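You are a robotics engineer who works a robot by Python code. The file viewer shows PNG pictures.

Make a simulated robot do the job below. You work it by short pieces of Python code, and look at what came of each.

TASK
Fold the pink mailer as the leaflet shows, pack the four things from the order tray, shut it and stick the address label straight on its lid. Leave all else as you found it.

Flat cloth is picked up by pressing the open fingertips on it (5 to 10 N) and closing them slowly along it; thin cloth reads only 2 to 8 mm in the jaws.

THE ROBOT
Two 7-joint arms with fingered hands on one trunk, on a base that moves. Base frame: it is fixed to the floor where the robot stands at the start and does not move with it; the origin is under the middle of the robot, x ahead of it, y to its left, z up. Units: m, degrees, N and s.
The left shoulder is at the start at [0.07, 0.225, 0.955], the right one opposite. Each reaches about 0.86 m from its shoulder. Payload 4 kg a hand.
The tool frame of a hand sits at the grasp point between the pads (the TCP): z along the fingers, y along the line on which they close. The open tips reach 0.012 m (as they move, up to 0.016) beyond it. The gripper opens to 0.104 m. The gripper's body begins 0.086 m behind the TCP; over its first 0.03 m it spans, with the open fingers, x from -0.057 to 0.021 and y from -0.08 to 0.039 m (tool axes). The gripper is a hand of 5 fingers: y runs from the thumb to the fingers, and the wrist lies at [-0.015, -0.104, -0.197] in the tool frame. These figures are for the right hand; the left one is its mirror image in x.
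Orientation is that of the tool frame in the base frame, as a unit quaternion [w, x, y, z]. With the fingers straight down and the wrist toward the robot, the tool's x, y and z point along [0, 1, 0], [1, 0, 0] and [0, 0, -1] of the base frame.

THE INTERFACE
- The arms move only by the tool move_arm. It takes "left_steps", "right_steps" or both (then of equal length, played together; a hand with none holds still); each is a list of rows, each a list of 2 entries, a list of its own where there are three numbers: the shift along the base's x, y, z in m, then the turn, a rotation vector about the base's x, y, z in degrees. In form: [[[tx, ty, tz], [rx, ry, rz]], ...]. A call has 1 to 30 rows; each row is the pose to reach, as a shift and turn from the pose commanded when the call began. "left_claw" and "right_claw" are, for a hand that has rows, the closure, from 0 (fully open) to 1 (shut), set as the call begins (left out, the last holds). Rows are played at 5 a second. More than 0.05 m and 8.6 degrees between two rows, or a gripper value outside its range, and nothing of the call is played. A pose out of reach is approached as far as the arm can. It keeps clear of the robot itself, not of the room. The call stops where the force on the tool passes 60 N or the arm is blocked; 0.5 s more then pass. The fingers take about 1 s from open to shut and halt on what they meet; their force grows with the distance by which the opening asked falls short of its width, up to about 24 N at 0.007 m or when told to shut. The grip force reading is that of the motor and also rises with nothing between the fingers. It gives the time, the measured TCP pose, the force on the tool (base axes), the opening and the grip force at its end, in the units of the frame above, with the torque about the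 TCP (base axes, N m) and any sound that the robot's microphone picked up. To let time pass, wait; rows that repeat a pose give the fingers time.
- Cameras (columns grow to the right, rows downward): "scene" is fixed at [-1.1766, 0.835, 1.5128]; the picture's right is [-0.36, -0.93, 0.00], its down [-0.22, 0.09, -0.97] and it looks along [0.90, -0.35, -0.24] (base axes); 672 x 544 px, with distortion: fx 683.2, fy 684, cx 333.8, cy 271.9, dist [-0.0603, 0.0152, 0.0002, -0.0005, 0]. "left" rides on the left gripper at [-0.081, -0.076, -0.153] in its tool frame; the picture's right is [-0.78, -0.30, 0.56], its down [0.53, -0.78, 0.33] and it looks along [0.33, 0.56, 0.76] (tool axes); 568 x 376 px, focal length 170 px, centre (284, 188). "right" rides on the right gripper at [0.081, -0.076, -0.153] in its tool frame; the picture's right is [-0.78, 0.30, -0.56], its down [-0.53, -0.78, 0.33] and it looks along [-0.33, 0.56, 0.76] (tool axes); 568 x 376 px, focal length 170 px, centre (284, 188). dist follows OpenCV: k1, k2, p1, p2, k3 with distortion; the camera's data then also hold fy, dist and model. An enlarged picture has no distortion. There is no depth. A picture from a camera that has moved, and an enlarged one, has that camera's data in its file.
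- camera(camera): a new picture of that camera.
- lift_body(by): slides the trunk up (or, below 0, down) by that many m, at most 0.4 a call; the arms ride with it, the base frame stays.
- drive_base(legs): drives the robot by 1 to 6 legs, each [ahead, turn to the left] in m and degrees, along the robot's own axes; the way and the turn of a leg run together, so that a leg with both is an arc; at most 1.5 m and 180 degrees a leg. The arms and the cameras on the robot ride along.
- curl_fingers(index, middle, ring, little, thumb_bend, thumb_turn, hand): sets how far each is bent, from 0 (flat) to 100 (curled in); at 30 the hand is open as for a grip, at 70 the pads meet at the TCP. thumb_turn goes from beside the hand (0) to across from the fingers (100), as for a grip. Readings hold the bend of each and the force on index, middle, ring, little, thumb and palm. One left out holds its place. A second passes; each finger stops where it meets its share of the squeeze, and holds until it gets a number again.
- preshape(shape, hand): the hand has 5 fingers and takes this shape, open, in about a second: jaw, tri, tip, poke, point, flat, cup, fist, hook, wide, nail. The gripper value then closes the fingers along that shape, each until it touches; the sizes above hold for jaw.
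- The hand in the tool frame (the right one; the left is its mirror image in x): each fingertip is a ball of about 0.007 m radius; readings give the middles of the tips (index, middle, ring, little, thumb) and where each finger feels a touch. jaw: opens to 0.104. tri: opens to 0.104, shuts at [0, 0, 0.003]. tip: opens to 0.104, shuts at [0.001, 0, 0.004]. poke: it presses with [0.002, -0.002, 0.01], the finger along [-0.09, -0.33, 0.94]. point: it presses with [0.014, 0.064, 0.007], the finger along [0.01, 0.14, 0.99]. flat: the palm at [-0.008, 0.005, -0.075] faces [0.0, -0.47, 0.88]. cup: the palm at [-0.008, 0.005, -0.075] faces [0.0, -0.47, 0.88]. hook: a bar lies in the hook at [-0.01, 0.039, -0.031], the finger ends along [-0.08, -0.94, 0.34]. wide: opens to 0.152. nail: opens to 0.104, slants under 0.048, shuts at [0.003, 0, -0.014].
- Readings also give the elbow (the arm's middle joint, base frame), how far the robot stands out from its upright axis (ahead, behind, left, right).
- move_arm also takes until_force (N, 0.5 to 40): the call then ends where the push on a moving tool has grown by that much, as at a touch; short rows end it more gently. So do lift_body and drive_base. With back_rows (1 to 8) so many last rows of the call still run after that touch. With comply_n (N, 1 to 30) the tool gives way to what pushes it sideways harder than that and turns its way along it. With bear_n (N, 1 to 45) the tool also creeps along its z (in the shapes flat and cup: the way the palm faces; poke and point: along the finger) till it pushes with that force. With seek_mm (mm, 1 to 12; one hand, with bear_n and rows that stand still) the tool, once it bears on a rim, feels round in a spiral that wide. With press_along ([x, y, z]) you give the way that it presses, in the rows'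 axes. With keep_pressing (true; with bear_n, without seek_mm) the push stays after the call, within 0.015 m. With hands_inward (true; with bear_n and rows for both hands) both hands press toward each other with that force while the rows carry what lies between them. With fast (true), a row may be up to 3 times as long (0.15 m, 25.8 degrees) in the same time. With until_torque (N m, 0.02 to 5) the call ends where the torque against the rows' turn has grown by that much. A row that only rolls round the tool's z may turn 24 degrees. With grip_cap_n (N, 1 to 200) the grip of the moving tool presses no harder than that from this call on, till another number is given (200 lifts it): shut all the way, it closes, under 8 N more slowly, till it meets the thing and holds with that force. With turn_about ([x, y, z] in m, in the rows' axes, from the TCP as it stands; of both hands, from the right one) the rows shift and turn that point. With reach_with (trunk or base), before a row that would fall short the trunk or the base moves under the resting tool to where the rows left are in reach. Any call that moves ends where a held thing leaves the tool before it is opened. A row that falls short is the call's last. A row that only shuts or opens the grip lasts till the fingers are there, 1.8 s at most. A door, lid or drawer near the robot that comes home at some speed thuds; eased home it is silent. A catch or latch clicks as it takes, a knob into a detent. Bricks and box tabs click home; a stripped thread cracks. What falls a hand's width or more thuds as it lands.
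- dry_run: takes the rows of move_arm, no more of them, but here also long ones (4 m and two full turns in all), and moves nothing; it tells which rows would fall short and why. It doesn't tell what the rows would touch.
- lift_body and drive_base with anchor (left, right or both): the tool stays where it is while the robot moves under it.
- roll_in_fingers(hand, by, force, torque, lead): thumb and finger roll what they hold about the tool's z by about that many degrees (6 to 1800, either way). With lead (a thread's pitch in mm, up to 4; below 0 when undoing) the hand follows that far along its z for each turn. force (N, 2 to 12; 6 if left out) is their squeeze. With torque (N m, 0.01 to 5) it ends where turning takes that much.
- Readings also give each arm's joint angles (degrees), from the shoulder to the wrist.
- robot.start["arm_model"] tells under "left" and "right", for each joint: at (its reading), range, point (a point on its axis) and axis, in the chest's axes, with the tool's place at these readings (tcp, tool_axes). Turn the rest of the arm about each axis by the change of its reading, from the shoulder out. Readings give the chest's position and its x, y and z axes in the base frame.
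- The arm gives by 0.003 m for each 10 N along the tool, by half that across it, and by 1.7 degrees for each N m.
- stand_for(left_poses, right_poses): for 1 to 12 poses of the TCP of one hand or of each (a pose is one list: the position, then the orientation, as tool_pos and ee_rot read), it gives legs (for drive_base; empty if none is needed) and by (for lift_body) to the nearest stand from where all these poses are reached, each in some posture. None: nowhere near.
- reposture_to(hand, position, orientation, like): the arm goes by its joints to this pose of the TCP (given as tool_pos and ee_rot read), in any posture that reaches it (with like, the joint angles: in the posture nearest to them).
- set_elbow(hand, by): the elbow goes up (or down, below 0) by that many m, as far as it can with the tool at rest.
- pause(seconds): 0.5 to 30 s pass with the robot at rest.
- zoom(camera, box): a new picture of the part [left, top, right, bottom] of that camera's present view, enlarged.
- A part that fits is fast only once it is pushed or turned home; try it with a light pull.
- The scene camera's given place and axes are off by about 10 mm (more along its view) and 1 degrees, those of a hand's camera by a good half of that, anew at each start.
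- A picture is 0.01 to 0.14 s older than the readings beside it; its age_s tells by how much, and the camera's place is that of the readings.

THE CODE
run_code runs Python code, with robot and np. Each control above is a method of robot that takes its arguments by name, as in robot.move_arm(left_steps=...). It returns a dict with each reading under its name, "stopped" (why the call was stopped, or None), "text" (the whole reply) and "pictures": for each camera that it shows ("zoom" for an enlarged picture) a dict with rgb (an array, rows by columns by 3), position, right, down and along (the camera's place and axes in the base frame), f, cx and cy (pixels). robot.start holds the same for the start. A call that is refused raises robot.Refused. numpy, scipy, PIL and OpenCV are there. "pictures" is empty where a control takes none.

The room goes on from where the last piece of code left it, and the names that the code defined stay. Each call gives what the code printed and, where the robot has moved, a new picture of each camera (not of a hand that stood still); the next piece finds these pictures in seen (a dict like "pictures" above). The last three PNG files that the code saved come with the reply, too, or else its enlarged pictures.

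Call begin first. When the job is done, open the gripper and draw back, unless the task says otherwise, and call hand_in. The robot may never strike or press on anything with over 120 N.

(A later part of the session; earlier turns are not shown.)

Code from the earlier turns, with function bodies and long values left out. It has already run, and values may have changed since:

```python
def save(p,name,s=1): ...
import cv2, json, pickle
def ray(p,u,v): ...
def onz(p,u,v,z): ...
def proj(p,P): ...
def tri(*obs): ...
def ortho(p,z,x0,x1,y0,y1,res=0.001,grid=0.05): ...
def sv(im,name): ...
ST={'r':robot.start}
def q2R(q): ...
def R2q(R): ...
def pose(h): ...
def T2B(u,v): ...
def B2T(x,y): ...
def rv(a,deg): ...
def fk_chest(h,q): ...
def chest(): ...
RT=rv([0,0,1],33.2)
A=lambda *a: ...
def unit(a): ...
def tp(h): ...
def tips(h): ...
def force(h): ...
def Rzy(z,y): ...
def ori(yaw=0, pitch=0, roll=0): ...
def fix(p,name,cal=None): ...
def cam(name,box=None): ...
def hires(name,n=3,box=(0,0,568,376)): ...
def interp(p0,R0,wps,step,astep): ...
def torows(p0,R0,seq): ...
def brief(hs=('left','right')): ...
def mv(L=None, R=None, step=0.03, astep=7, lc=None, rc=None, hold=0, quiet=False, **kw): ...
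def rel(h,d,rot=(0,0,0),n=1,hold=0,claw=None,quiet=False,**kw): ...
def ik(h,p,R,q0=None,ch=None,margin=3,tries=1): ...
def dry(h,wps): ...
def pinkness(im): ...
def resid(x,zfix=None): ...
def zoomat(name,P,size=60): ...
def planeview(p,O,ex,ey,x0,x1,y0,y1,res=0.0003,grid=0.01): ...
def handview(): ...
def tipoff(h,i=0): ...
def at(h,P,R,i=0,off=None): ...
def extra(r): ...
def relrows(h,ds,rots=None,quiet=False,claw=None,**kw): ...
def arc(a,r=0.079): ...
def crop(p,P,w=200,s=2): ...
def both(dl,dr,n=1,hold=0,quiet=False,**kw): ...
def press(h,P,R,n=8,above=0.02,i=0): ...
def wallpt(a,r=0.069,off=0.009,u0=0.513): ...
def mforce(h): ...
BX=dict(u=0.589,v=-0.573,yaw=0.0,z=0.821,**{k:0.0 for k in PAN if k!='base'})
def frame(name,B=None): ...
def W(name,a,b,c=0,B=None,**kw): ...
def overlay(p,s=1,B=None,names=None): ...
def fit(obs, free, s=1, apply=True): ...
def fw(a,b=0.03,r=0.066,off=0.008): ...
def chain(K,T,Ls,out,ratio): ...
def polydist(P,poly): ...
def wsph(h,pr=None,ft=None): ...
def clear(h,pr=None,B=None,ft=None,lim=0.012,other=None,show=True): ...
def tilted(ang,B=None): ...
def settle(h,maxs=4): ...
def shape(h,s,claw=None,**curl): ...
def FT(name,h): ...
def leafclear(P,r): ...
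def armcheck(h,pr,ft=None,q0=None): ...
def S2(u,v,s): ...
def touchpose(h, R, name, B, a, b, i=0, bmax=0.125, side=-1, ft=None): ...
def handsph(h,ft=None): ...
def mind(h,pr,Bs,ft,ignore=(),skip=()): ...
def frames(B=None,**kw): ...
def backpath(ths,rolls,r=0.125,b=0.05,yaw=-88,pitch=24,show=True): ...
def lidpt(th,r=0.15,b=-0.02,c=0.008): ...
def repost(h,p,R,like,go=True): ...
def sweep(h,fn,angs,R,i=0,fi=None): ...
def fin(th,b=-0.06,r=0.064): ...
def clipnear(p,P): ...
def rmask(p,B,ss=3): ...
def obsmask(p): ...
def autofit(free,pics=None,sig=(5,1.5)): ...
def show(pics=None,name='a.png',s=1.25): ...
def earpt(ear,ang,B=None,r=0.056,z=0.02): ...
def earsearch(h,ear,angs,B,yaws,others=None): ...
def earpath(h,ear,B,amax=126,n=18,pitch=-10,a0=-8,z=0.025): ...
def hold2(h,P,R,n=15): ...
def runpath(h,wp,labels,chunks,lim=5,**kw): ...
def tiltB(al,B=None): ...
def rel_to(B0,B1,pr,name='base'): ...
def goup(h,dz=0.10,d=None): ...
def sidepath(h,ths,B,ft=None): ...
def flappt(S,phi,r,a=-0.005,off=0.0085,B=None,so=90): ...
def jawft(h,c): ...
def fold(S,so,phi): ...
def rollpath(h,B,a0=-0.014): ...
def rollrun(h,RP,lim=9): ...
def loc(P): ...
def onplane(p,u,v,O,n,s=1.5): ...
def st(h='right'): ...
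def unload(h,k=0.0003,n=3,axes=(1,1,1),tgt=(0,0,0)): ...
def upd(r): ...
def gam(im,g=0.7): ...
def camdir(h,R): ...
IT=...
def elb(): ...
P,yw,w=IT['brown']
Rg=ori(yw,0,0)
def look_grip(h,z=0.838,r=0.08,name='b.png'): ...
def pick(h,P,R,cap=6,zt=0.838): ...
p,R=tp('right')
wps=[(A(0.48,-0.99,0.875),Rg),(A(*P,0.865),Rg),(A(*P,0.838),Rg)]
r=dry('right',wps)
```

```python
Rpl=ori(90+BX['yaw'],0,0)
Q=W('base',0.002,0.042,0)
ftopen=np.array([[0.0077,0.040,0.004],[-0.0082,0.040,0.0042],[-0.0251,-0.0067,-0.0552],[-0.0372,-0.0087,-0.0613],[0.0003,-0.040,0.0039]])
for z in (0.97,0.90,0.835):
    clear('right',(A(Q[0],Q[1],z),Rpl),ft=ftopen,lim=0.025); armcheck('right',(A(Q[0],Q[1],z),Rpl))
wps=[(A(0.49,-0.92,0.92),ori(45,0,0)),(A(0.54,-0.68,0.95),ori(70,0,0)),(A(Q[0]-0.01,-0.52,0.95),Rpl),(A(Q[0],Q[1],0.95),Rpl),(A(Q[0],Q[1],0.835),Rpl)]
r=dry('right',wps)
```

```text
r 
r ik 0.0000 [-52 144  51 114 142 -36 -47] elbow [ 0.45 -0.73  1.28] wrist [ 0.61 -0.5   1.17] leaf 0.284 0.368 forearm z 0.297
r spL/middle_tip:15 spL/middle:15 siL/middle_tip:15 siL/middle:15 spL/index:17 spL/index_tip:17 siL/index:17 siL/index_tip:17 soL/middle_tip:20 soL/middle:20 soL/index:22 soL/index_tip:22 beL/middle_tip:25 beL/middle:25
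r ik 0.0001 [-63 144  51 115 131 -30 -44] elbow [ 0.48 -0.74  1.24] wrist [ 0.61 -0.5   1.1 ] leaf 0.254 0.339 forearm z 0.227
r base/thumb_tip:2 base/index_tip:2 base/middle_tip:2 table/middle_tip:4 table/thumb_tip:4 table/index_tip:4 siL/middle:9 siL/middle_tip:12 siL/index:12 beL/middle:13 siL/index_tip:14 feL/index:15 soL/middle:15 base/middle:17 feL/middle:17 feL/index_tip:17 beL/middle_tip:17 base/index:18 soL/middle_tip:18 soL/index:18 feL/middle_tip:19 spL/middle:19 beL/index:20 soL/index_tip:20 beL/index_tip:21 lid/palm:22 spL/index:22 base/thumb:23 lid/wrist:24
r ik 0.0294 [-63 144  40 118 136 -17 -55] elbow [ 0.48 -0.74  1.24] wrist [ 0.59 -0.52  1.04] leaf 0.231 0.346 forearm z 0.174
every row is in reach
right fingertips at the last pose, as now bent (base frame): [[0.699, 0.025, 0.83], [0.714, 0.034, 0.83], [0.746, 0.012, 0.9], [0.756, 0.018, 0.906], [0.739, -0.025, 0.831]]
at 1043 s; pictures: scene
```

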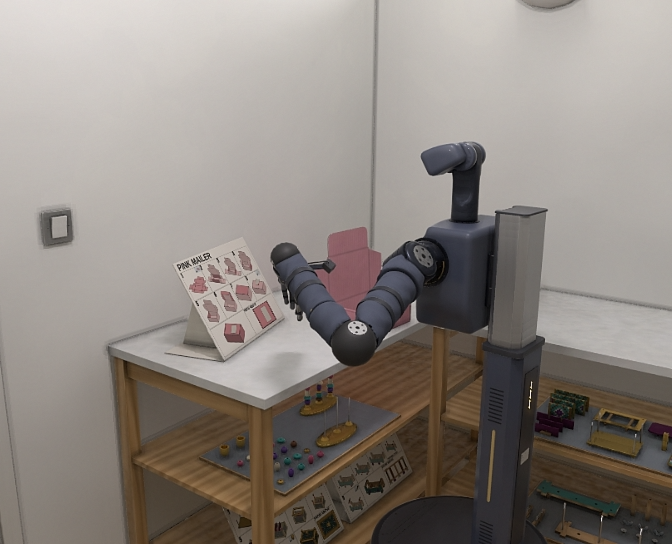

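```python
mv(R=[(A(0.49,-0.95,0.90),ori(45,0,0))],step=0.02,quiet=True)
upd(robot.lift_body(by=0.08)); elb()
mv(R=[(A(0.54,-0.72,0.96),ori(70,0,0))],step=0.025); elb()
pics=autofit(['u','v','yaw','back']); Q=W('base',0.002,0.042,0); Rpl=ori(90+BX['yaw'],0,0)
mv(R=[(A(Q[0]-0.01,-0.55,0.95),Rpl),(A(Q[0],Q[1],0.95),Rpl)],step=0.025,hold=1); elb()
show()
```

```text
elbows [array([0.219, 0.227, 1.11 ]), array([ 0.186, -0.85 ,  1.119])] chest z 1.2044
R p [ 0.539  -0.722   0.9607] z [-0. -0. -1.] y [ 0.34  0.94 -0.  ] F [ 0.   0.  -1.1] ff [2.7, 3.3, 0.1, 0.0, 5.9, 0.0] w 0.047 q [-22  78  22 109 112 -76 -63]
elbows [array([0.218, 0.223, 1.11 ]), array([ 0.207, -0.863,  1.142])] chest z 1.2067
{'u': 0.5999, 'v': -0.4329, 'yaw': -2.5, 'back': 87.2} rms 0.128
R p [ 0.6043 -0.3902  0.9495] z [-0.  0. -1.] y [0.05 1.   0.  ] F [-0.1 -0.1 -0.6] ff [3.3, 2.5, 0.0, 0.1, 5.9, 0.0] w 0.047 q [-64 147  46 114 133 -24 -48]
elbows [array([0.218, 0.223, 1.11 ]), array([ 0.49 , -0.724,  1.317])] chest z 1.2063
at 1052 s; pictures: scene, right, left, a.png
```

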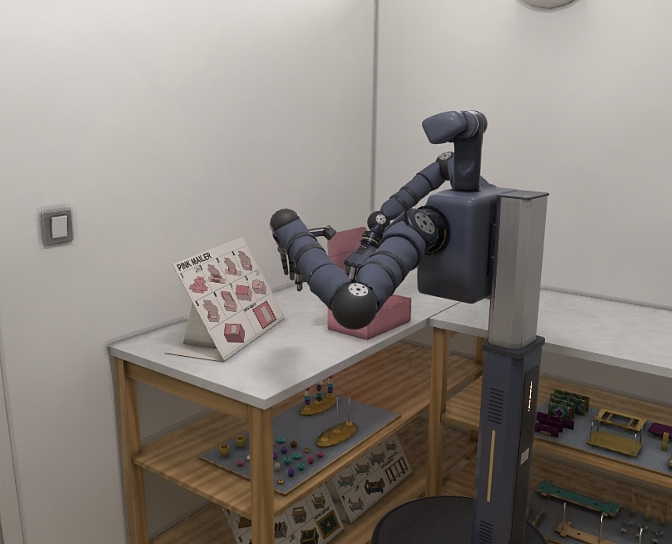

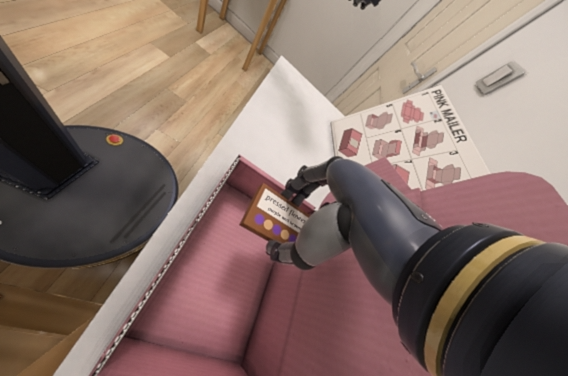

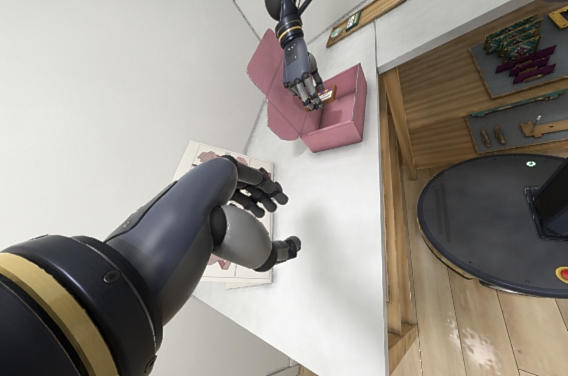

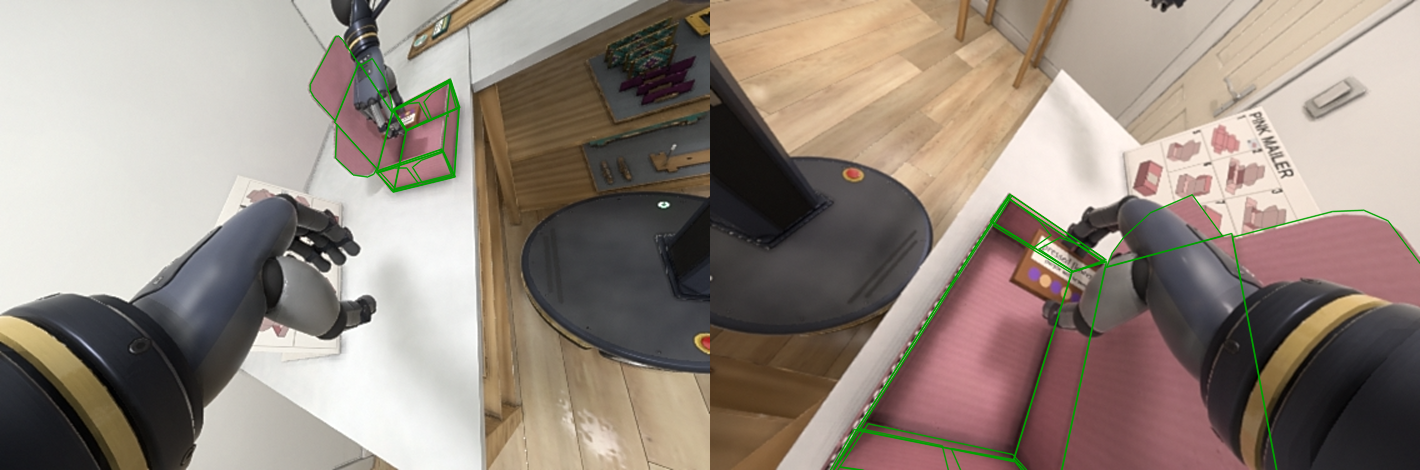

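```python
def place(h,Q,R,zexp,w):
    mv(**{h[0].upper():[(A(Q[0],Q[1],zexp+0.012),R)]},step=0.012,hold=1,quiet=True)
    r=mv(**{h[0].upper():[(A(Q[0],Q[1],zexp-0.004),R)]},step=0.002,until_force=1.5,quiet=True); brief([h])
    rel(h,[0,0,0],claw=float(1-(w+0.012)/0.105),hold=4,quiet=True); settle(h); brief([h])
    goup(h,0.95-tp(h)[0][2])
r=dry('right',[(A(Q[0],Q[1],0.83),Rpl)])
if 'every row' not in r['text']:
    mv(R=[(A(Q[0]-0.03,Q[1]-0.1,0.95),Rpl)],step=0.02,quiet=True)
    r=upd(robot.set_elbow(hand='right',by=-0.25)); extra(r); brief(['right']); elb()
    r=dry('right',[(A(Q[0],Q[1],0.95),Rpl),(A(Q[0],Q[1],0.83),Rpl)])
```

```text
right hand would fall short: row 1 (row 1: joint 1, 2 at its end (1 is at the shoulder); short by 0.107 m and 0.0 degrees; another posture of the arm reaches the last pose; with reach_with the robot looks for a place from which the rows are in reach)
right fingertips at the last pose, as now bent (base frame): [[0.696, 0.026, 0.827], [0.711, 0.034, 0.827], [0.742, 0.012, 0.897], [0.753, 0.018, 0.902], [0.734, -0.025, 0.828]]
  >> right hand out of reach, approached as far as the arm can: row 1
R p [ 0.5749 -0.4895  0.95  ] z [ 0.01 -0.   -1.  ] y [ 0.04  1.   -0.  ] F [ 0.5  0.6 -0.7] ff [2.6, 3.2, 0.1, 0.1, 5.8, 0.0] w 0.0463 q [-66 124  49 120 124 -38 -53]
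elbows [array([0.216, 0.225, 1.112]), array([ 0.406, -0.813,  1.275])] chest z 1.2058
right hand would fall short: row 2 (row 2: joint 1, 2 at its end (1 is at the shoulder); short by 0.105 m and 0.0 degrees; another posture of the arm reaches the last pose; with reach_with the robot looks for a place from which the rows are in reach)
right fingertips at the last pose, as now bent (base frame): [[0.695, 0.023, 0.827], [0.711, 0.032, 0.827], [0.742, 0.01, 0.897], [0.753, 0.016, 0.902], [0.735, -0.026, 0.828]]
at 1055 s; pictures: scene, right
```

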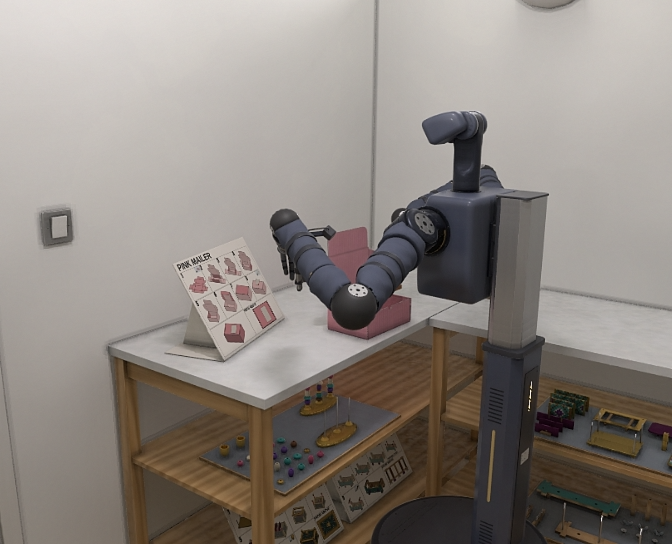

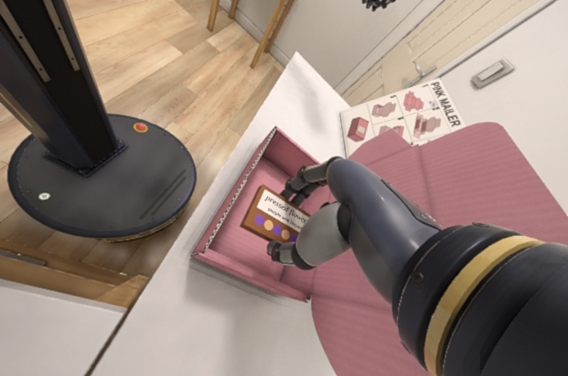

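```python
mv(R=[(A(0.54,-0.72,0.96),ori(70,0,0))],step=0.025); elb()
r=upd(robot.set_elbow(hand='right',by=-0.10)); extra(r); brief(['right']); elb()
r=dry('right',[(A(Q[0]-0.01,-0.55,0.95),Rpl),(A(Q[0],Q[1],0.95),Rpl),(A(Q[0],Q[1],0.83),Rpl)])
```

```text
R p [ 0.54   -0.7202  0.96  ] z [-0.  0. -1.] y [0.34 0.94 0.  ] F [ 1.1 -0.1 -1. ] ff [2.6, 2.9, 0.1, 0.0, 5.6, 0.1] w 0.0463 q [-37  83  32 109 117 -70 -66]
elbows [array([0.217, 0.224, 1.115]), array([ 0.21 , -0.866,  1.174])] chest z 1.2087
R p [ 0.5403 -0.7201  0.9598] z [-0.  0. -1.] y [0.34 0.94 0.  ] F [ 0.1 -0.3  0. ] ff [2.6, 3.0, 0.0, 0.0, 5.6, 0.0] w 0.0463 q [ -8  66  18 109 103 -88 -59]
elbows [array([0.216, 0.226, 1.114]), array([ 0.218, -0.839,  1.077])] chest z 1.2067
every row is in reach
right fingertips at the last pose, as now bent (base frame): [[0.695, 0.023, 0.827], [0.71, 0.032, 0.827], [0.742, 0.01, 0.897], [0.752, 0.017, 0.902], [0.735, -0.026, 0.828]]
at 1059 s; pictures: scene, right
```

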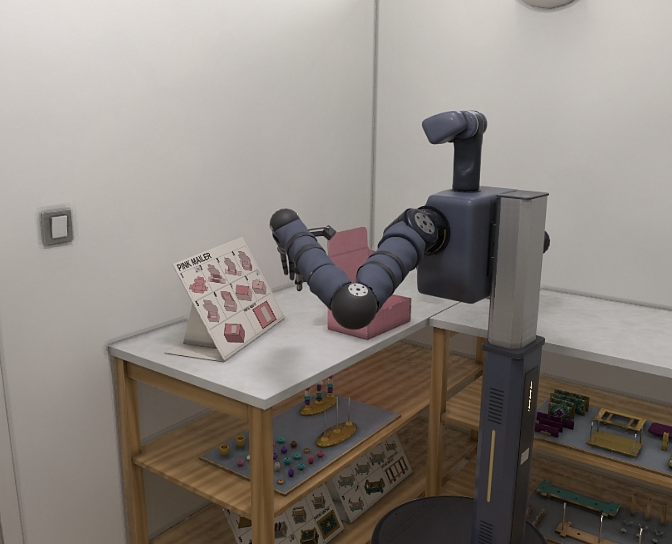

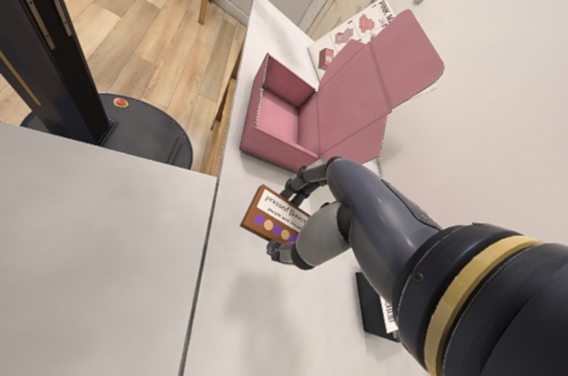

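```python
mv(R=[(A(Q[0]-0.01,-0.56,0.94),Rpl),(A(Q[0],Q[1],0.935),Rpl)],step=0.025,hold=1); elb()
r=dry('right',[(A(Q[0],Q[1],0.83),Rpl)])
if 'every row' in r['text']:
    place('right',Q,Rpl,0.834,0.05); elb()
    show()
```

```text
R p [ 0.6021 -0.392   0.9345] z [ 0.  0. -1.] y [0.05 1.   0.  ] F [-0.7  0.9 -0.4] ff [3.2, 2.4, 0.1, 0.1, 5.7, 0.1] w 0.047 q [ 39  29 -40 114  74 -89 -31]
elbows [array([0.216, 0.226, 1.114]), array([ 0.421, -0.701,  0.989])] chest z 1.2066
every row is in reach
right fingertips at the last pose, as now bent (base frame): [[0.696, 0.025, 0.828], [0.711, 0.033, 0.828], [0.743, 0.012, 0.897], [0.753, 0.019, 0.902], [0.734, -0.026, 0.829]]
STOPPED stopped in row 8 (right hand): the force on the tool changed by as much as was asked; the commanded pose now lies on the row's line, as far along as the tool got
R p [ 0.6024 -0.3899  0.8361] z [ 0.  0. -1.] y [0.03 1.   0.  ] F [-0.5 -0.3 -0.1] ff [2.7, 3.3, 0.0, 0.0, 6.0, 0.1] w 0.0465 q [ 30  29 -43 106  68 -79 -42]
R p [ 0.6024 -0.3899  0.836 ] z [ 0.  0. -1.] y [0.03 1.   0.  ] F [0.4 0.4 0.1] ff [0.0, 0.0, 0.1, 0.0, 0.1, 0.0] w 0.0612 q [ 30  29 -43 106  68 -79 -42]
elbows [array([0.22 , 0.224, 1.112]), array([ 0.433, -0.697,  0.994])] chest z 1.2043
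at 1070 s; pictures: scene, right, a.png
```

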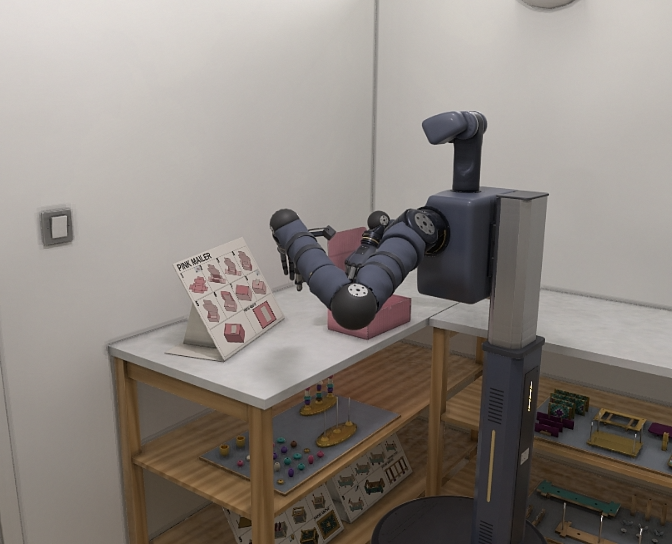

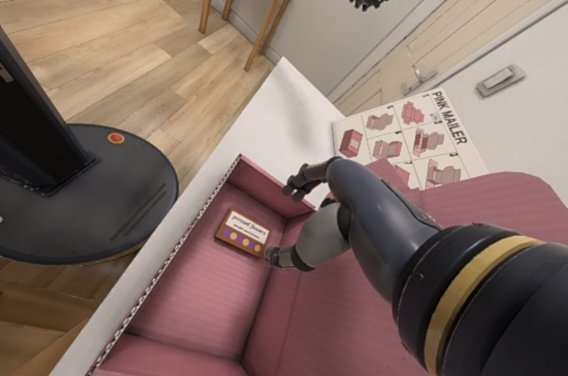

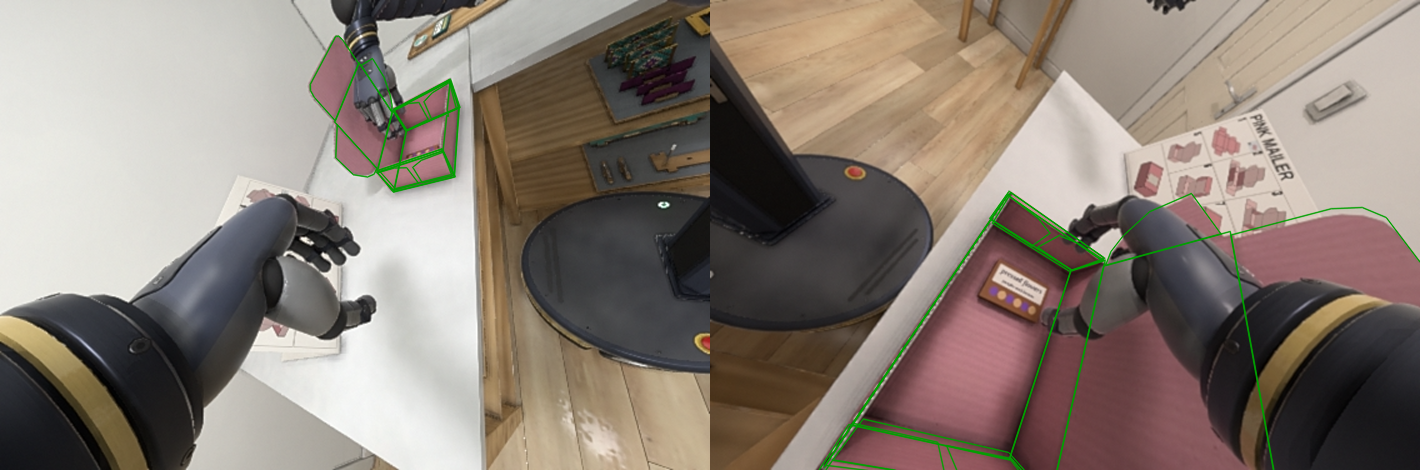

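```python
def tohover(name,claw):
    P,yw,w=IT[name]; Rg=ori(yw,0,0)
    wps=[(A(0.57,-0.58,0.95),ori(80,0,0)),(A(0.54,-0.78,0.93),ori(40,0,0)),(A(P[0],P[1]+0.03,0.89),Rg),(A(*P,0.87),Rg)]
    r=dry('right',wps+[(A(*P,0.836),Rg)])
    if 'every row' in r['text']:
        mv(R=wps,step=0.025,hold=2,rc=claw); settle('right'); elb(); look_grip('right')
    return P,Rg,w
P,Rg,w=tohover('green',0.37)
```

```text
every row is in reach
right fingertips at the last pose, as now bent (base frame): [[1.09, -0.551, 0.833], [1.097, -0.566, 0.833], [1.064, -0.6, 0.893], [1.068, -0.61, 0.899], [1.025, -0.591, 0.834]]
R p [ 0.5724 -1.0624  0.8707] z [ 0.  0. -1.] y [ 0.99 -0.14  0.  ] F [-0.3 -0.1 -0.3] ff [0.1, 0.0, 0.1, 0.1, 0.0, 0.0] w 0.0649 q [  6  65  15  54  81 -61 -41]
elbows [array([0.216, 0.226, 1.114]), array([ 0.252, -0.84 ,  1.075])] chest z 1.2069
at 1078 s; pictures: scene, right, b.png
```

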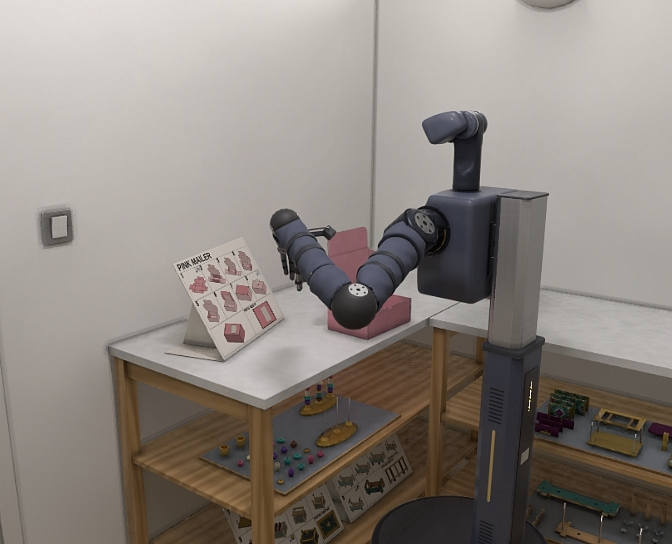

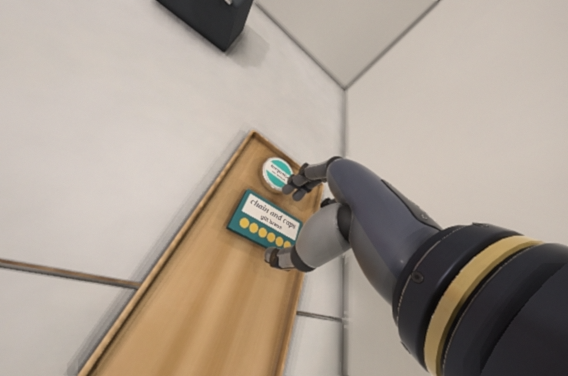

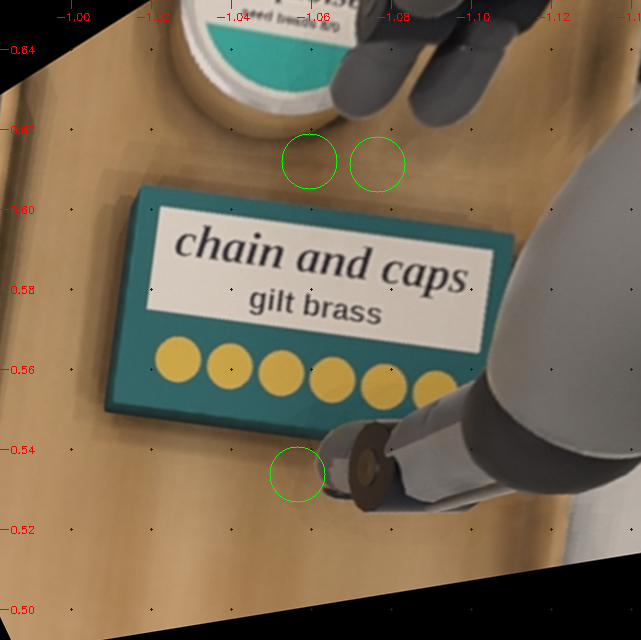

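```python
def carry(Q,zexp,w,R=None):
    R=Rpl if R is None else R
    mv(R=[(A(0.55,-0.90,0.91),ori(20,0,0)),(A(0.54,-0.72,0.93),ori(70,0,0))],step=0.025)
    ez=(RT.T@np.array(ST['r']['right_elbow']))[2]
    if ez>1.07: r=upd(robot.set_elbow(hand='right',by=float(1.06-ez))); extra(r)
    wps=[(A(Q[0]-0.01,-0.58,0.94),R),(A(Q[0],Q[1],0.935),R)]
    r=dry('right',wps+[(A(Q[0],Q[1],zexp-0.003),R)])
    if 'every row' not in r['text']: return
    mv(R=wps,step=0.025,hold=1); elb()
    r=dry('right',[(A(Q[0],Q[1],zexp-0.003),R)])
    if 'every row' in r['text']: place('right',Q,R,zexp,w)
ok=pick('right',A(0.5728,-1.061),Rg)
if ok and ST['r']['right_width']>0.04:
    Q=W('base',0.004,-0.042,0); carry(Q,0.835,0.054); show()
```

```text
down to [ 0.5723 -1.0601  0.8363]
R p [ 0.5736 -1.0599  0.8382] z [-0.01  0.01 -1.  ] y [ 0.99 -0.14 -0.01] F [-0.2 -0.2  0.8] ff [2.7, 3.3, 0.0, 0.0, 5.8, 0.1] w 0.0512 q [  9  62  12  50  80 -59 -44]
R p [ 0.5733 -1.0597  0.8864] z [ 0.01  0.   -1.  ] y [ 0.99 -0.13  0.01] F [-0.5 -0.5 -0.7] ff [2.5, 3.3, 0.1, 0.0, 5.9, 0.0] w 0.0512 q [  5  66  16  56  81 -63 -39]
R p [ 0.5405 -0.7207  0.9313] z [ 0.  0. -1.] y [0.34 0.94 0.  ] F [ 0.1 -0.4  0.5] ff [2.4, 3.2, 0.0, 0.0, 5.7, 0.0] w 0.051 q [-11  67  16 108 102 -83 -62]
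every row is in reach
right fingertips at the last pose, as now bent (base frame): [[0.737, -0.046, 0.828], [0.753, -0.037, 0.828], [0.785, -0.06, 0.898], [0.796, -0.054, 0.902], [0.779, -0.098, 0.829]]
R p [ 0.6004 -0.4745  0.9354] z [ 0. -0. -1.] y [ 0.04  1.   -0.  ] F [ 0.4 -0.4 -0.4] ff [2.4, 3.3, 0.1, 0.1, 5.7, 0.0] w 0.0508 q [ 35  39 -31 114  82 -91 -41]
elbows [array([0.22 , 0.224, 1.113]), array([ 0.387, -0.745,  0.998])] chest z 1.205
every row is in reach
right fingertips at the last pose, as now bent (base frame): [[0.739, -0.046, 0.827], [0.755, -0.036, 0.827], [0.787, -0.06, 0.897], [0.798, -0.054, 0.901], [0.781, -0.098, 0.829]]
STOPPED stopped in row 7 (right hand): the force on the tool changed by as much as was asked; the commanded pose now lies on the row's line, as far along as the tool got
R p [ 0.6002 -0.474   0.8373] z [ 0.01 -0.   -1.  ] y [ 0.04  1.   -0.  ] F [-0.2  0.2  0.6] ff [2.5, 3.4, 0.0, 0.1, 6.2, 0.0] w 0.0507 q [ 26  38 -35 107  75 -81 -52]
R p [ 0.6003 -0.4739  0.8371] z [ 0. -0. -1.] y [ 0.04  1.   -0.  ] F [ 0.6 -0.5  1.1] ff [0.0, 0.0, 0.1, 0.0, 0.0, 0.1] w 0.0654 q [ 26  38 -35 107  75 -81 -52]
at 1101 s; pictures: scene, right, a.png
```

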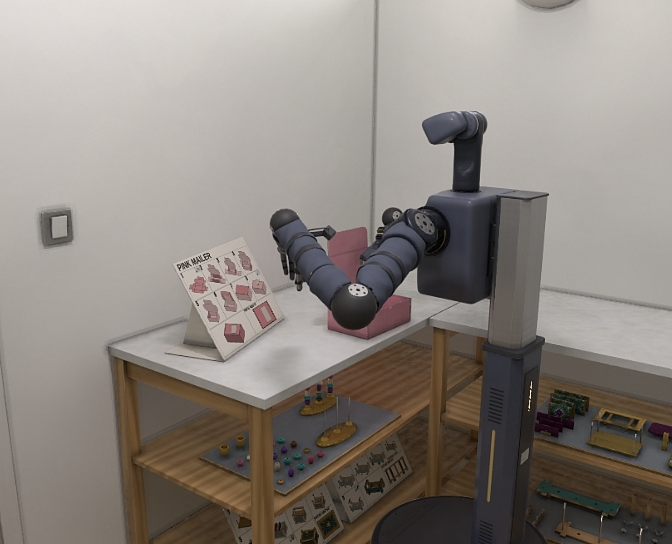

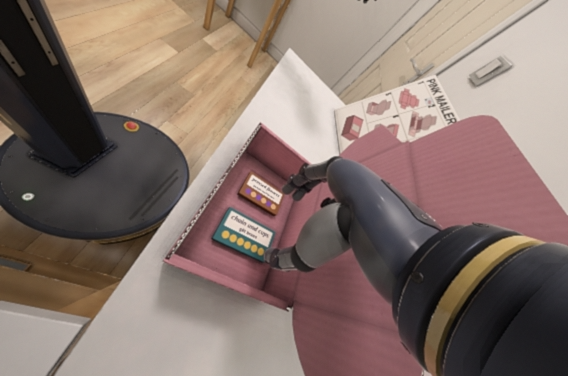

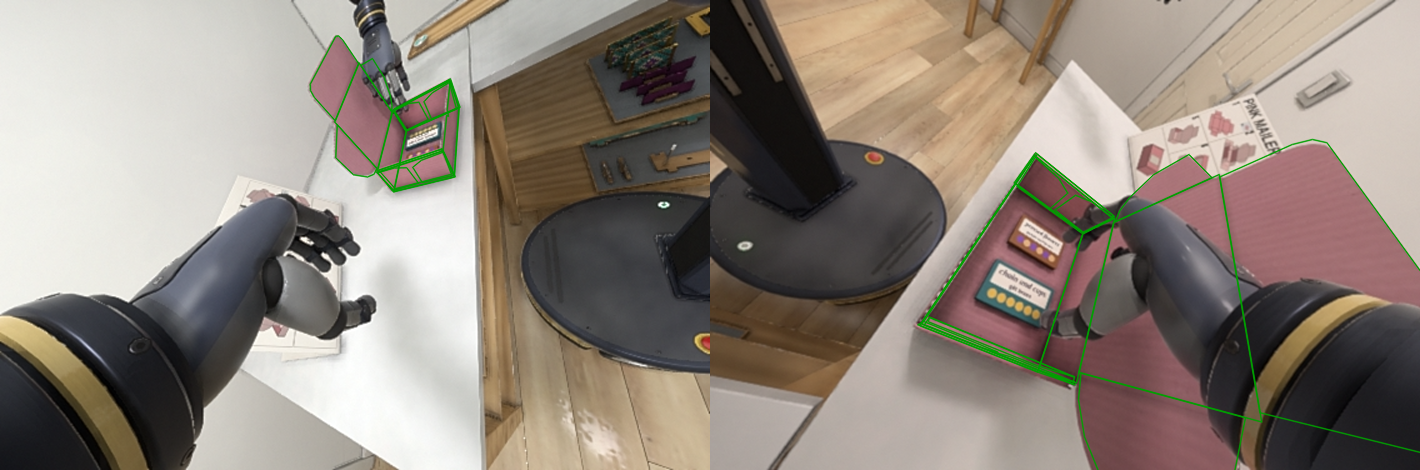

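```python
IT['turq']=(A(0.653,-1.057),-83,0.055)
P,Rg,w=tohover('turq',0.34)
```

```text
every row is in reach
right fingertips at the last pose, as now bent (base frame): [[1.157, -0.552, 0.831], [1.146, -0.563, 0.831], [1.102, -0.538, 0.891], [1.092, -0.545, 0.897], [1.1, -0.496, 0.832]]
R p [ 0.6546 -1.0562  0.8699] z [ 0. -0. -1.] y [ 0.12 -0.99  0.  ] F [-0.1 -0.4  0.1] ff [0.0, 0.0, 0.1, 0.0, 0.0, 0.0] w 0.069 q [ 36  50  -6  54  13 -76  58]
elbows [array([0.22 , 0.224, 1.113]), array([ 0.358, -0.801,  1.045])] chest z 1.2046
at 1110 s; pictures: scene, right, b.png
```

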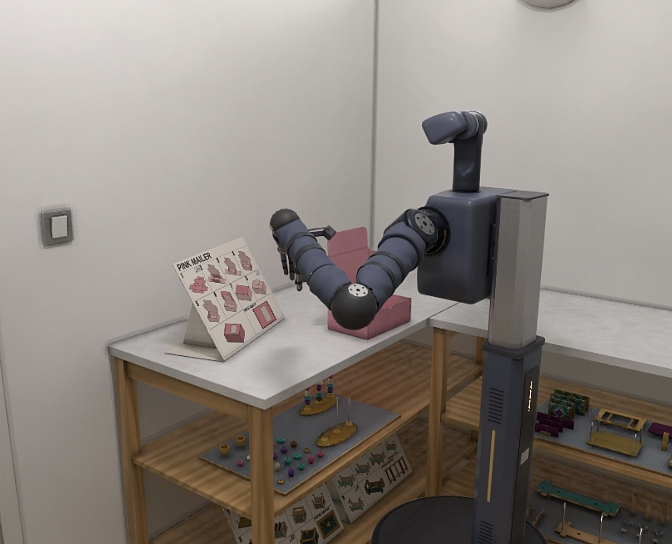

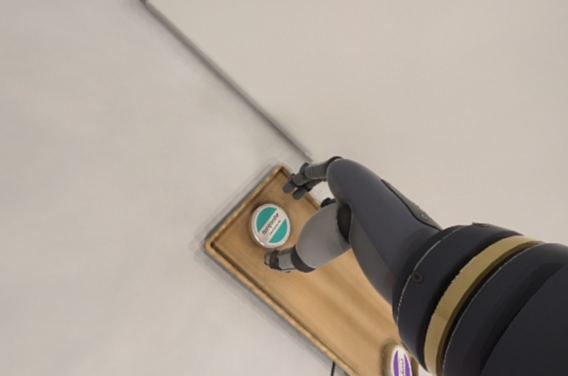

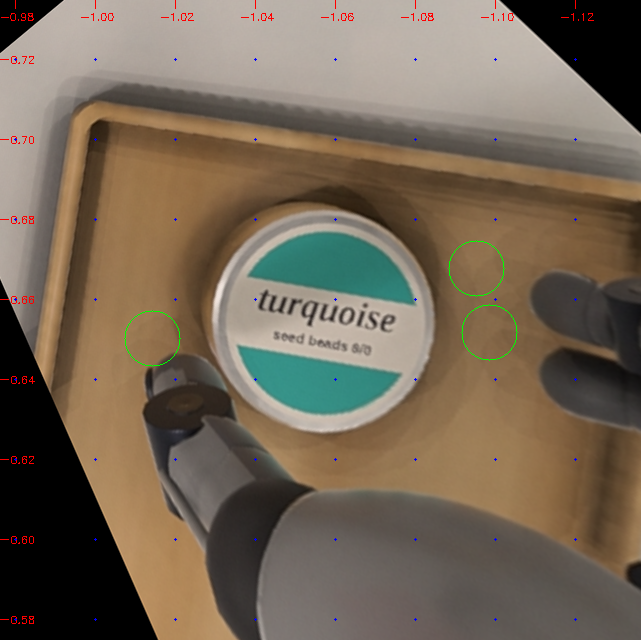

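```python
ok=pick('right',A(0.6548,-1.057),Rg)
if ok and ST['r']['right_width']>0.04:
    mv(R=[(A(0.60,-1.0,0.90),ori(-40,0,0))],step=0.025,quiet=True)
    Q=W('base',0.004,-0.041,0); carry(Q,0.850,0.055); show()
```

```text
STOPPED stopped in row 8 (right hand): the force on the tool changed by as much as was asked; the commanded pose now lies on the row's line, as far along as the tool got
down to [ 0.6527 -1.0572  0.8355]
R p [ 0.6552 -1.0572  0.8394] z [-0.  0. -1.] y [ 0.12 -0.99 -0.01] F [1.1 0.  0.9] ff [2.9, 3.2, 0.0, 0.0, 5.9, 0.1] w 0.0495 q [ 35  49  -6  50  12 -72  58]
R p [ 0.6552 -1.0551  0.8902] z [ 0. -0. -1.] y [ 0.13 -0.99  0.  ] F [ 0.6 -0.3  0. ] ff [2.9, 3.1, 0.1, 0.0, 6.0, 0.0] w 0.0495 q [ 36  51  -5  56  13 -78  56]
R p [ 0.5372 -0.72    0.9313] z [-0.01  0.   -1.  ] y [ 0.34  0.94 -0.  ] F [-0.3 -1.  -0.4] ff [2.9, 3.5, 0.0, 0.1, 6.1, 0.1] w 0.0484 q [-10  66  16 108 101 -85 -62]
every row is in reach
right fingertips at the last pose, as now bent (base frame): [[0.743, -0.046, 0.842], [0.756, -0.037, 0.842], [0.79, -0.058, 0.911], [0.8, -0.054, 0.917], [0.783, -0.096, 0.843]]
R p [ 0.6052 -0.4783  0.9358] z [ 0.01  0.   -1.  ] y [0.04 1.   0.  ] F [-0.6 -0.3  0.1] ff [2.2, 3.5, 0.1, 0.1, 5.7, 0.0] w 0.0484 q [ 35  39 -30 113  82 -91 -42]
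elbows [array([0.218, 0.224, 1.112]), array([ 0.387, -0.748,  0.996])] chest z 1.2037
every row is in reach
right fingertips at the last pose, as now bent (base frame): [[0.738, -0.044, 0.841], [0.752, -0.034, 0.841], [0.785, -0.056, 0.91], [0.795, -0.051, 0.916], [0.779, -0.095, 0.843]]
STOPPED stopped in row 8 (right hand): the force on the tool changed by as much as was asked; the commanded pose now lies on the row's line, as far along as the tool got
R p [ 0.6005 -0.4716  0.8504] z [-0. -0. -1.] y [ 0.04  1.   -0.  ] F [ 0.6 -0.6  0.6] ff [3.0, 3.5, 0.0, 0.1, 6.3, 0.0] w 0.0491 q [ 26  37 -33 108  75 -83 -50]
R p [ 0.6006 -0.4716  0.8503] z [-0. -0. -1.] y [ 0.04  1.   -0.  ] F [ 0.1 -0.4  0.4] ff [0.1, 0.0, 0.0, 0.0, 0.0, 0.1] w 0.0658 q [ 26  37 -33 108  75 -83 -50]
at 1137 s; pictures: scene, right, a.png
```

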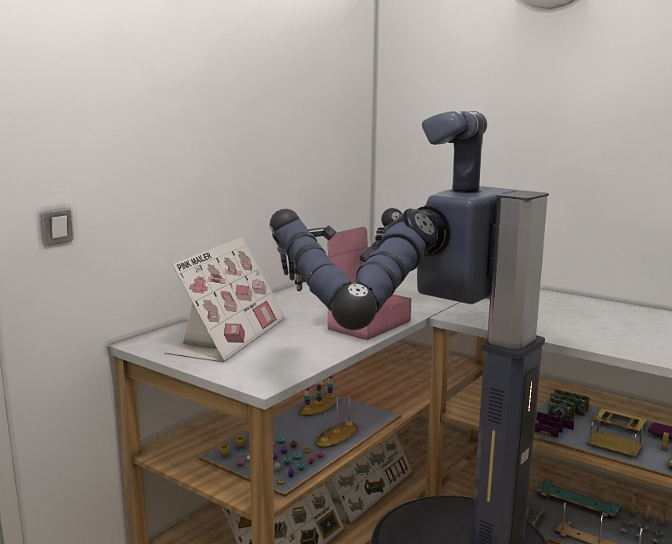

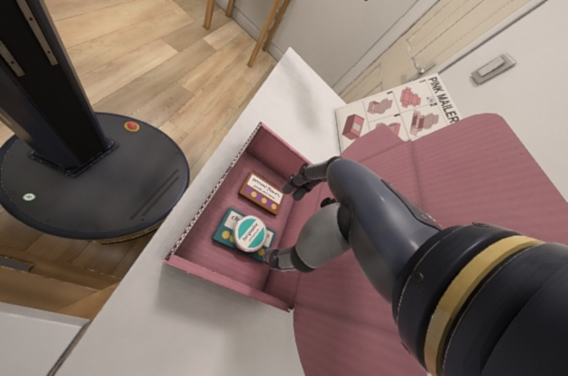

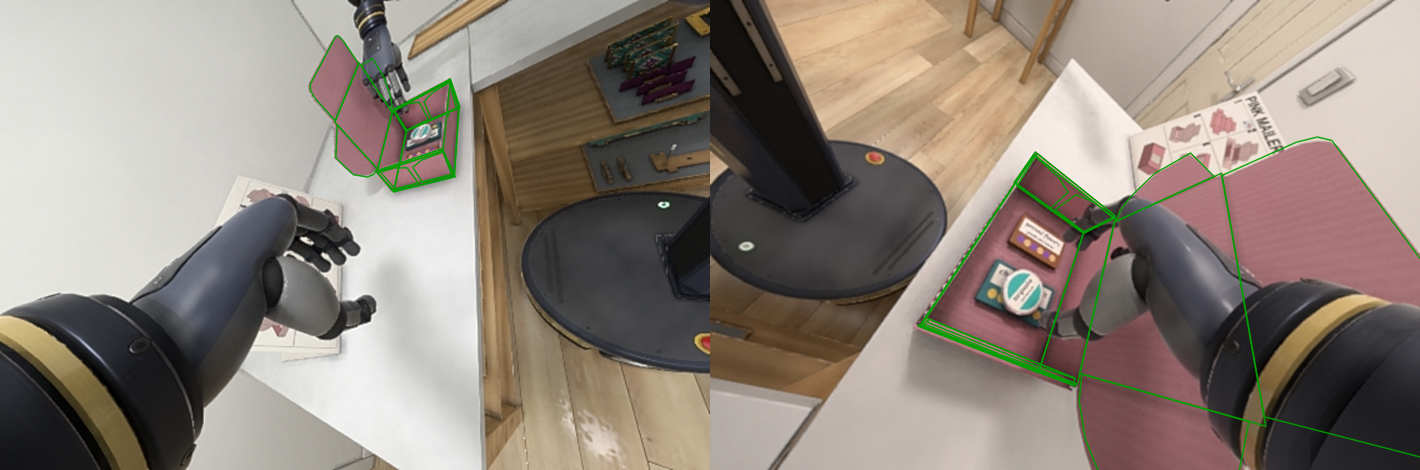

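```python
IT['purple']=(A(0.362,-0.992),-45,0.055)
P,Rg,w=tohover('purple',0.34)
```

```text
every row is in reach
right fingertips at the last pose, as now bent (base frame): [[0.886, -0.632, 0.835], [0.883, -0.648, 0.834], [0.833, -0.655, 0.893], [0.83, -0.666, 0.9], [0.806, -0.624, 0.835]]
R p [ 0.3624 -0.9907  0.8727] z [ 0.01  0.   -1.  ] y [ 0.71 -0.71  0.  ] F [-0.5 -0.3  1.1] ff [0.0, 0.1, 0.0, 0.0, 0.0, 0.0] w 0.0685 q [-35  31  66 106  47 -73   1]
elbows [array([0.218, 0.224, 1.112]), array([ 0.074, -0.713,  0.977])] chest z 1.2056
at 1144 s; pictures: scene, right, b.png
```

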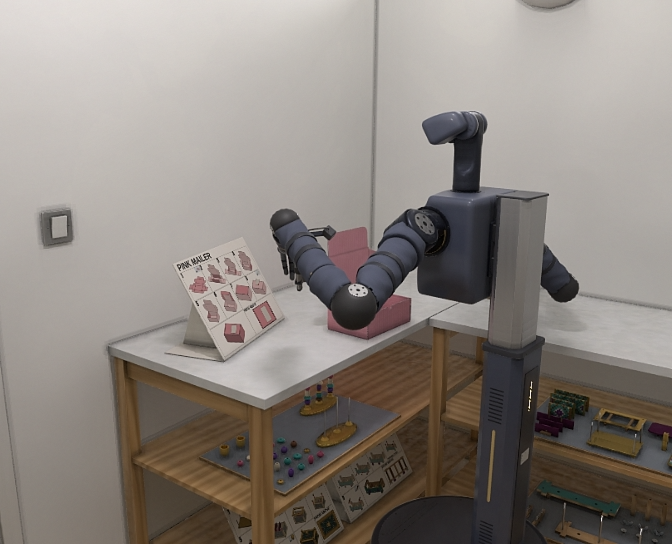

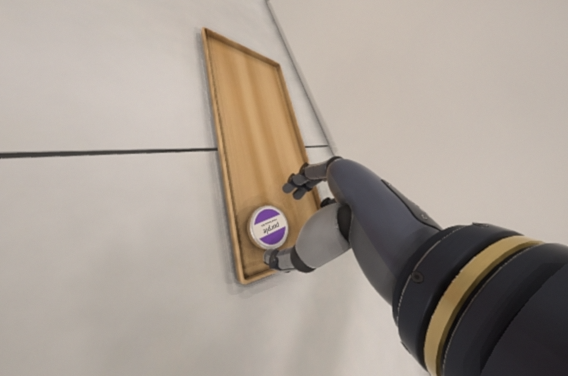

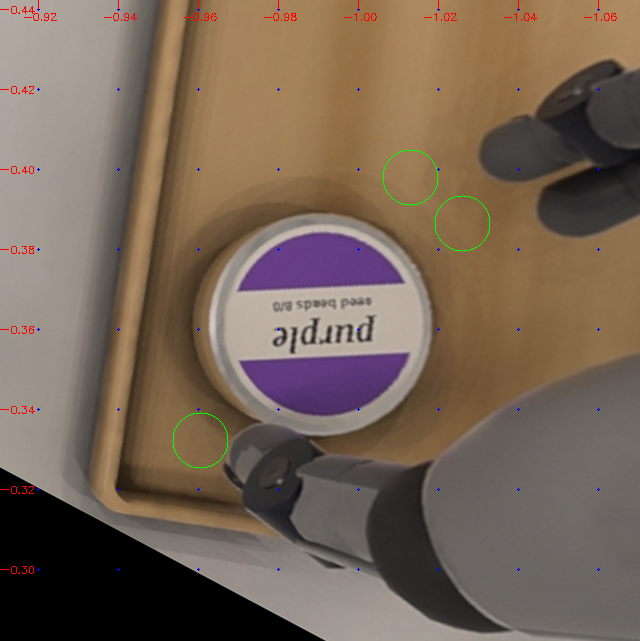

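```python
ok=pick('right',A(0.3615,-0.9905),Rg)
if ok and ST['r']['right_width']>0.04:
    mv(R=[(A(0.46,-0.96,0.90),ori(-15,0,0))],step=0.025,quiet=True)
    Q=W('base',0.002,0.042,0); carry(Q,0.849,0.055)
    z=zoomat('right',W('base',0,0.0,0.02),230); sv(cv2.resize(z['rgb'].astype(np.uint8),None,fx=1.8,fy=1.8,interpolation=cv2.INTER_CUBIC),'a.png')
```

```text
STOPPED stopped in row 8 (right hand): the force on the tool changed by as much as was asked; the commanded pose now lies on the row's line, as far along as the tool got
down to [ 0.3607 -0.9899  0.836 ]
R p [ 0.3606 -0.9919  0.8374] z [-0.  0. -1.] y [ 0.71 -0.71 -0.  ] F [ 0.5  0.6 -1.1] ff [2.8, 3.1, 0.0, 0.0, 5.7, 0.0] w 0.0501 q [-34  29  63 103  45 -69  -1]
R p [ 0.3605 -0.991   0.8868] z [-0.  0. -1.] y [ 0.71 -0.71 -0.  ] F [-0.1  0.2  0. ] ff [2.9, 2.9, 0.1, 0.1, 5.8, 0.0] w 0.0501 q [-35  32  68 108  48 -76   2]
R p [ 0.539  -0.7202  0.9269] z [ 0.   -0.01 -1.  ] y [ 0.33  0.94 -0.01] F [0.5 0.4 0. ] ff [2.9, 2.9, 0.0, 0.0, 5.7, 0.1] w 0.0497 q [ -8  62  16 108  98 -88 -62]
every row is in reach
right fingertips at the last pose, as now bent (base frame): [[0.696, 0.027, 0.844], [0.711, 0.036, 0.844], [0.743, 0.012, 0.913], [0.754, 0.018, 0.919], [0.736, -0.025, 0.844]]
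R p [ 0.6041 -0.3892  0.9365] z [-0.    0.01 -1.  ] y [0.05 1.   0.01] F [ 0.1  0.3 -0.1] ff [2.8, 3.0, 0.0, 0.0, 5.7, 0.1] w 0.0497 q [ 39  27 -38 113  73 -90 -31]
elbows [array([0.218, 0.224, 1.112]), array([ 0.427, -0.693,  0.982])] chest z 1.2059
every row is in reach
right fingertips at the last pose, as now bent (base frame): [[0.696, 0.025, 0.842], [0.711, 0.034, 0.842], [0.744, 0.011, 0.911], [0.754, 0.017, 0.917], [0.737, -0.026, 0.843]]
STOPPED stopped in row 8 (right hand): the force on the tool changed by as much as was asked; the commanded pose now lies on the row's line, as far along as the tool got
R p [ 0.6036 -0.3908  0.8486] z [-0.01 -0.   -1.  ] y [ 0.04  1.   -0.  ] F [ 0.4  0.4 -0.1] ff [2.8, 3.2, 0.0, 0.0, 5.8, 0.0] w 0.0496 q [ 30  28 -41 108  67 -82 -41]
R p [ 0.6038 -0.3909  0.8485] z [-0.01 -0.   -1.  ] y [ 0.04  1.   -0.  ] F [-0.3  0.2 -0.1] ff [0.1, 0.1, 0.0, 0.1, 0.1, 0.0] w 0.0668 q [ 30  28 -41 107  67 -82 -41]
at 1169 s; pictures: scene, right, a.png
```

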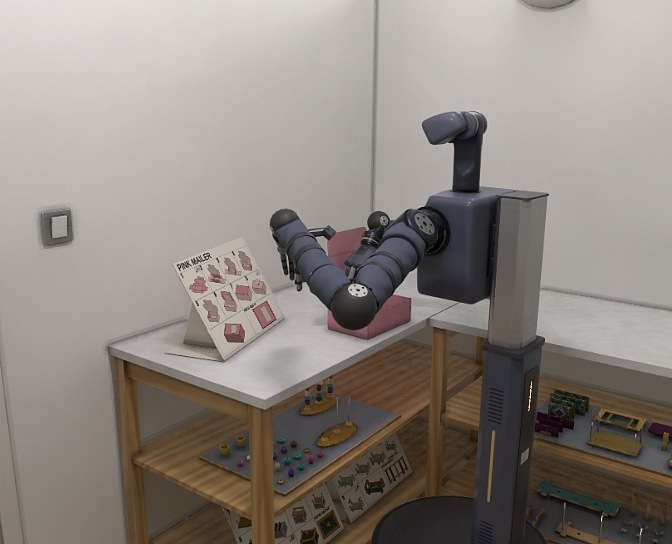

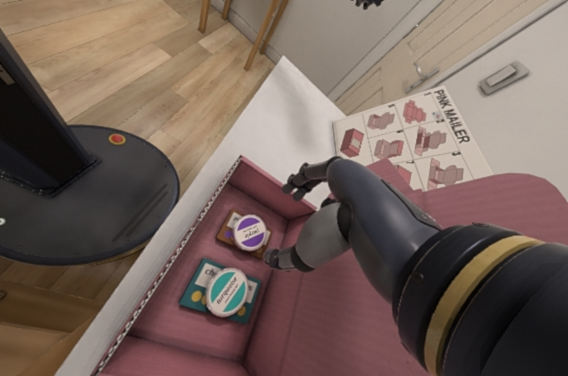

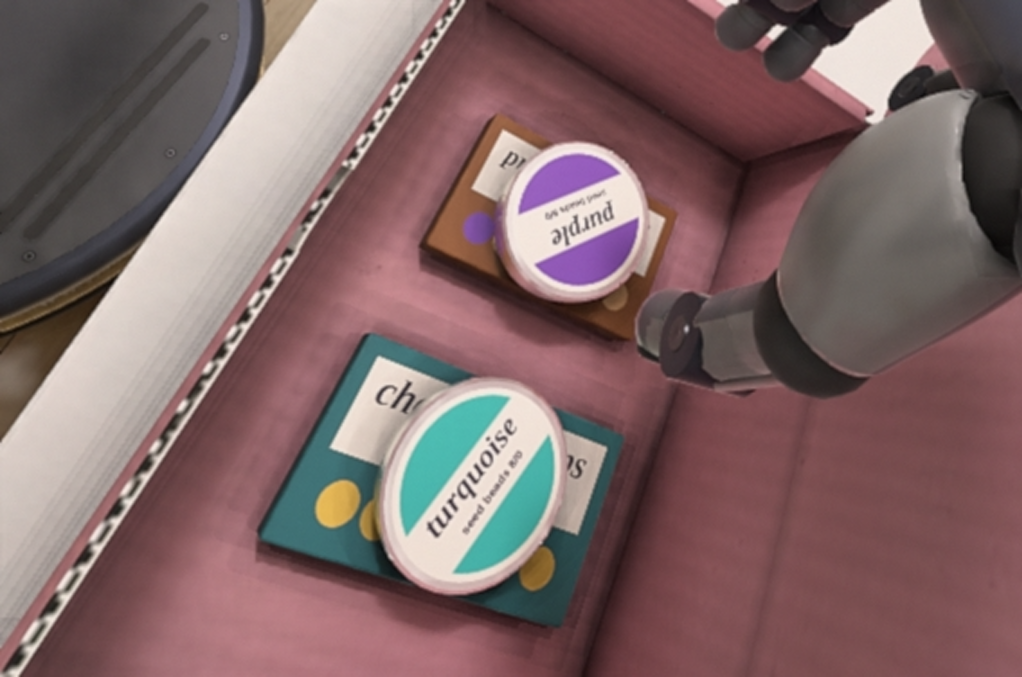

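```python
Rt=ori(-8.3,0,0)
wps=[(A(0.57,-0.58,0.95),ori(80,0,0)),(A(0.50,-0.80,0.93),ori(40,0,0)),(A(0.32,-1.0,0.89),Rt)]
r=dry('right',wps+[(A(0.305,-1.01,0.835),Rt),(A(0.585,-1.035,0.835),ori(-5,0,0))])
mv(R=wps,step=0.025,hold=1); elb()
shape('right','jaw',claw=0.75)
T7=hires('right',3); sv(ortho(T7,0.832,0.25,0.75,-1.18,-0.88,res=0.0005,grid=0.02),'b.png')
```

```text
every row is in reach
right fingertips at the last pose, as now bent (base frame): [[1.088, -0.52, 0.833], [1.097, -0.535, 0.833], [1.063, -0.572, 0.892], [1.067, -0.582, 0.899], [1.021, -0.566, 0.834]]
R p [ 0.3237 -1.0012  0.891 ] z [ 0.   -0.01 -1.  ] y [ 0.99 -0.14  0.  ] F [0.5 0.9 0.2] ff [0.0, 0.0, 0.0, 0.0, 0.0, 0.0] w 0.0669 q [-38  37  76  91  76 -83 -47]
elbows [array([0.218, 0.224, 1.112]), array([ 0.071, -0.739,  1.001])] chest z 1.2056
at 1181 s; pictures: scene, right, b.png
```

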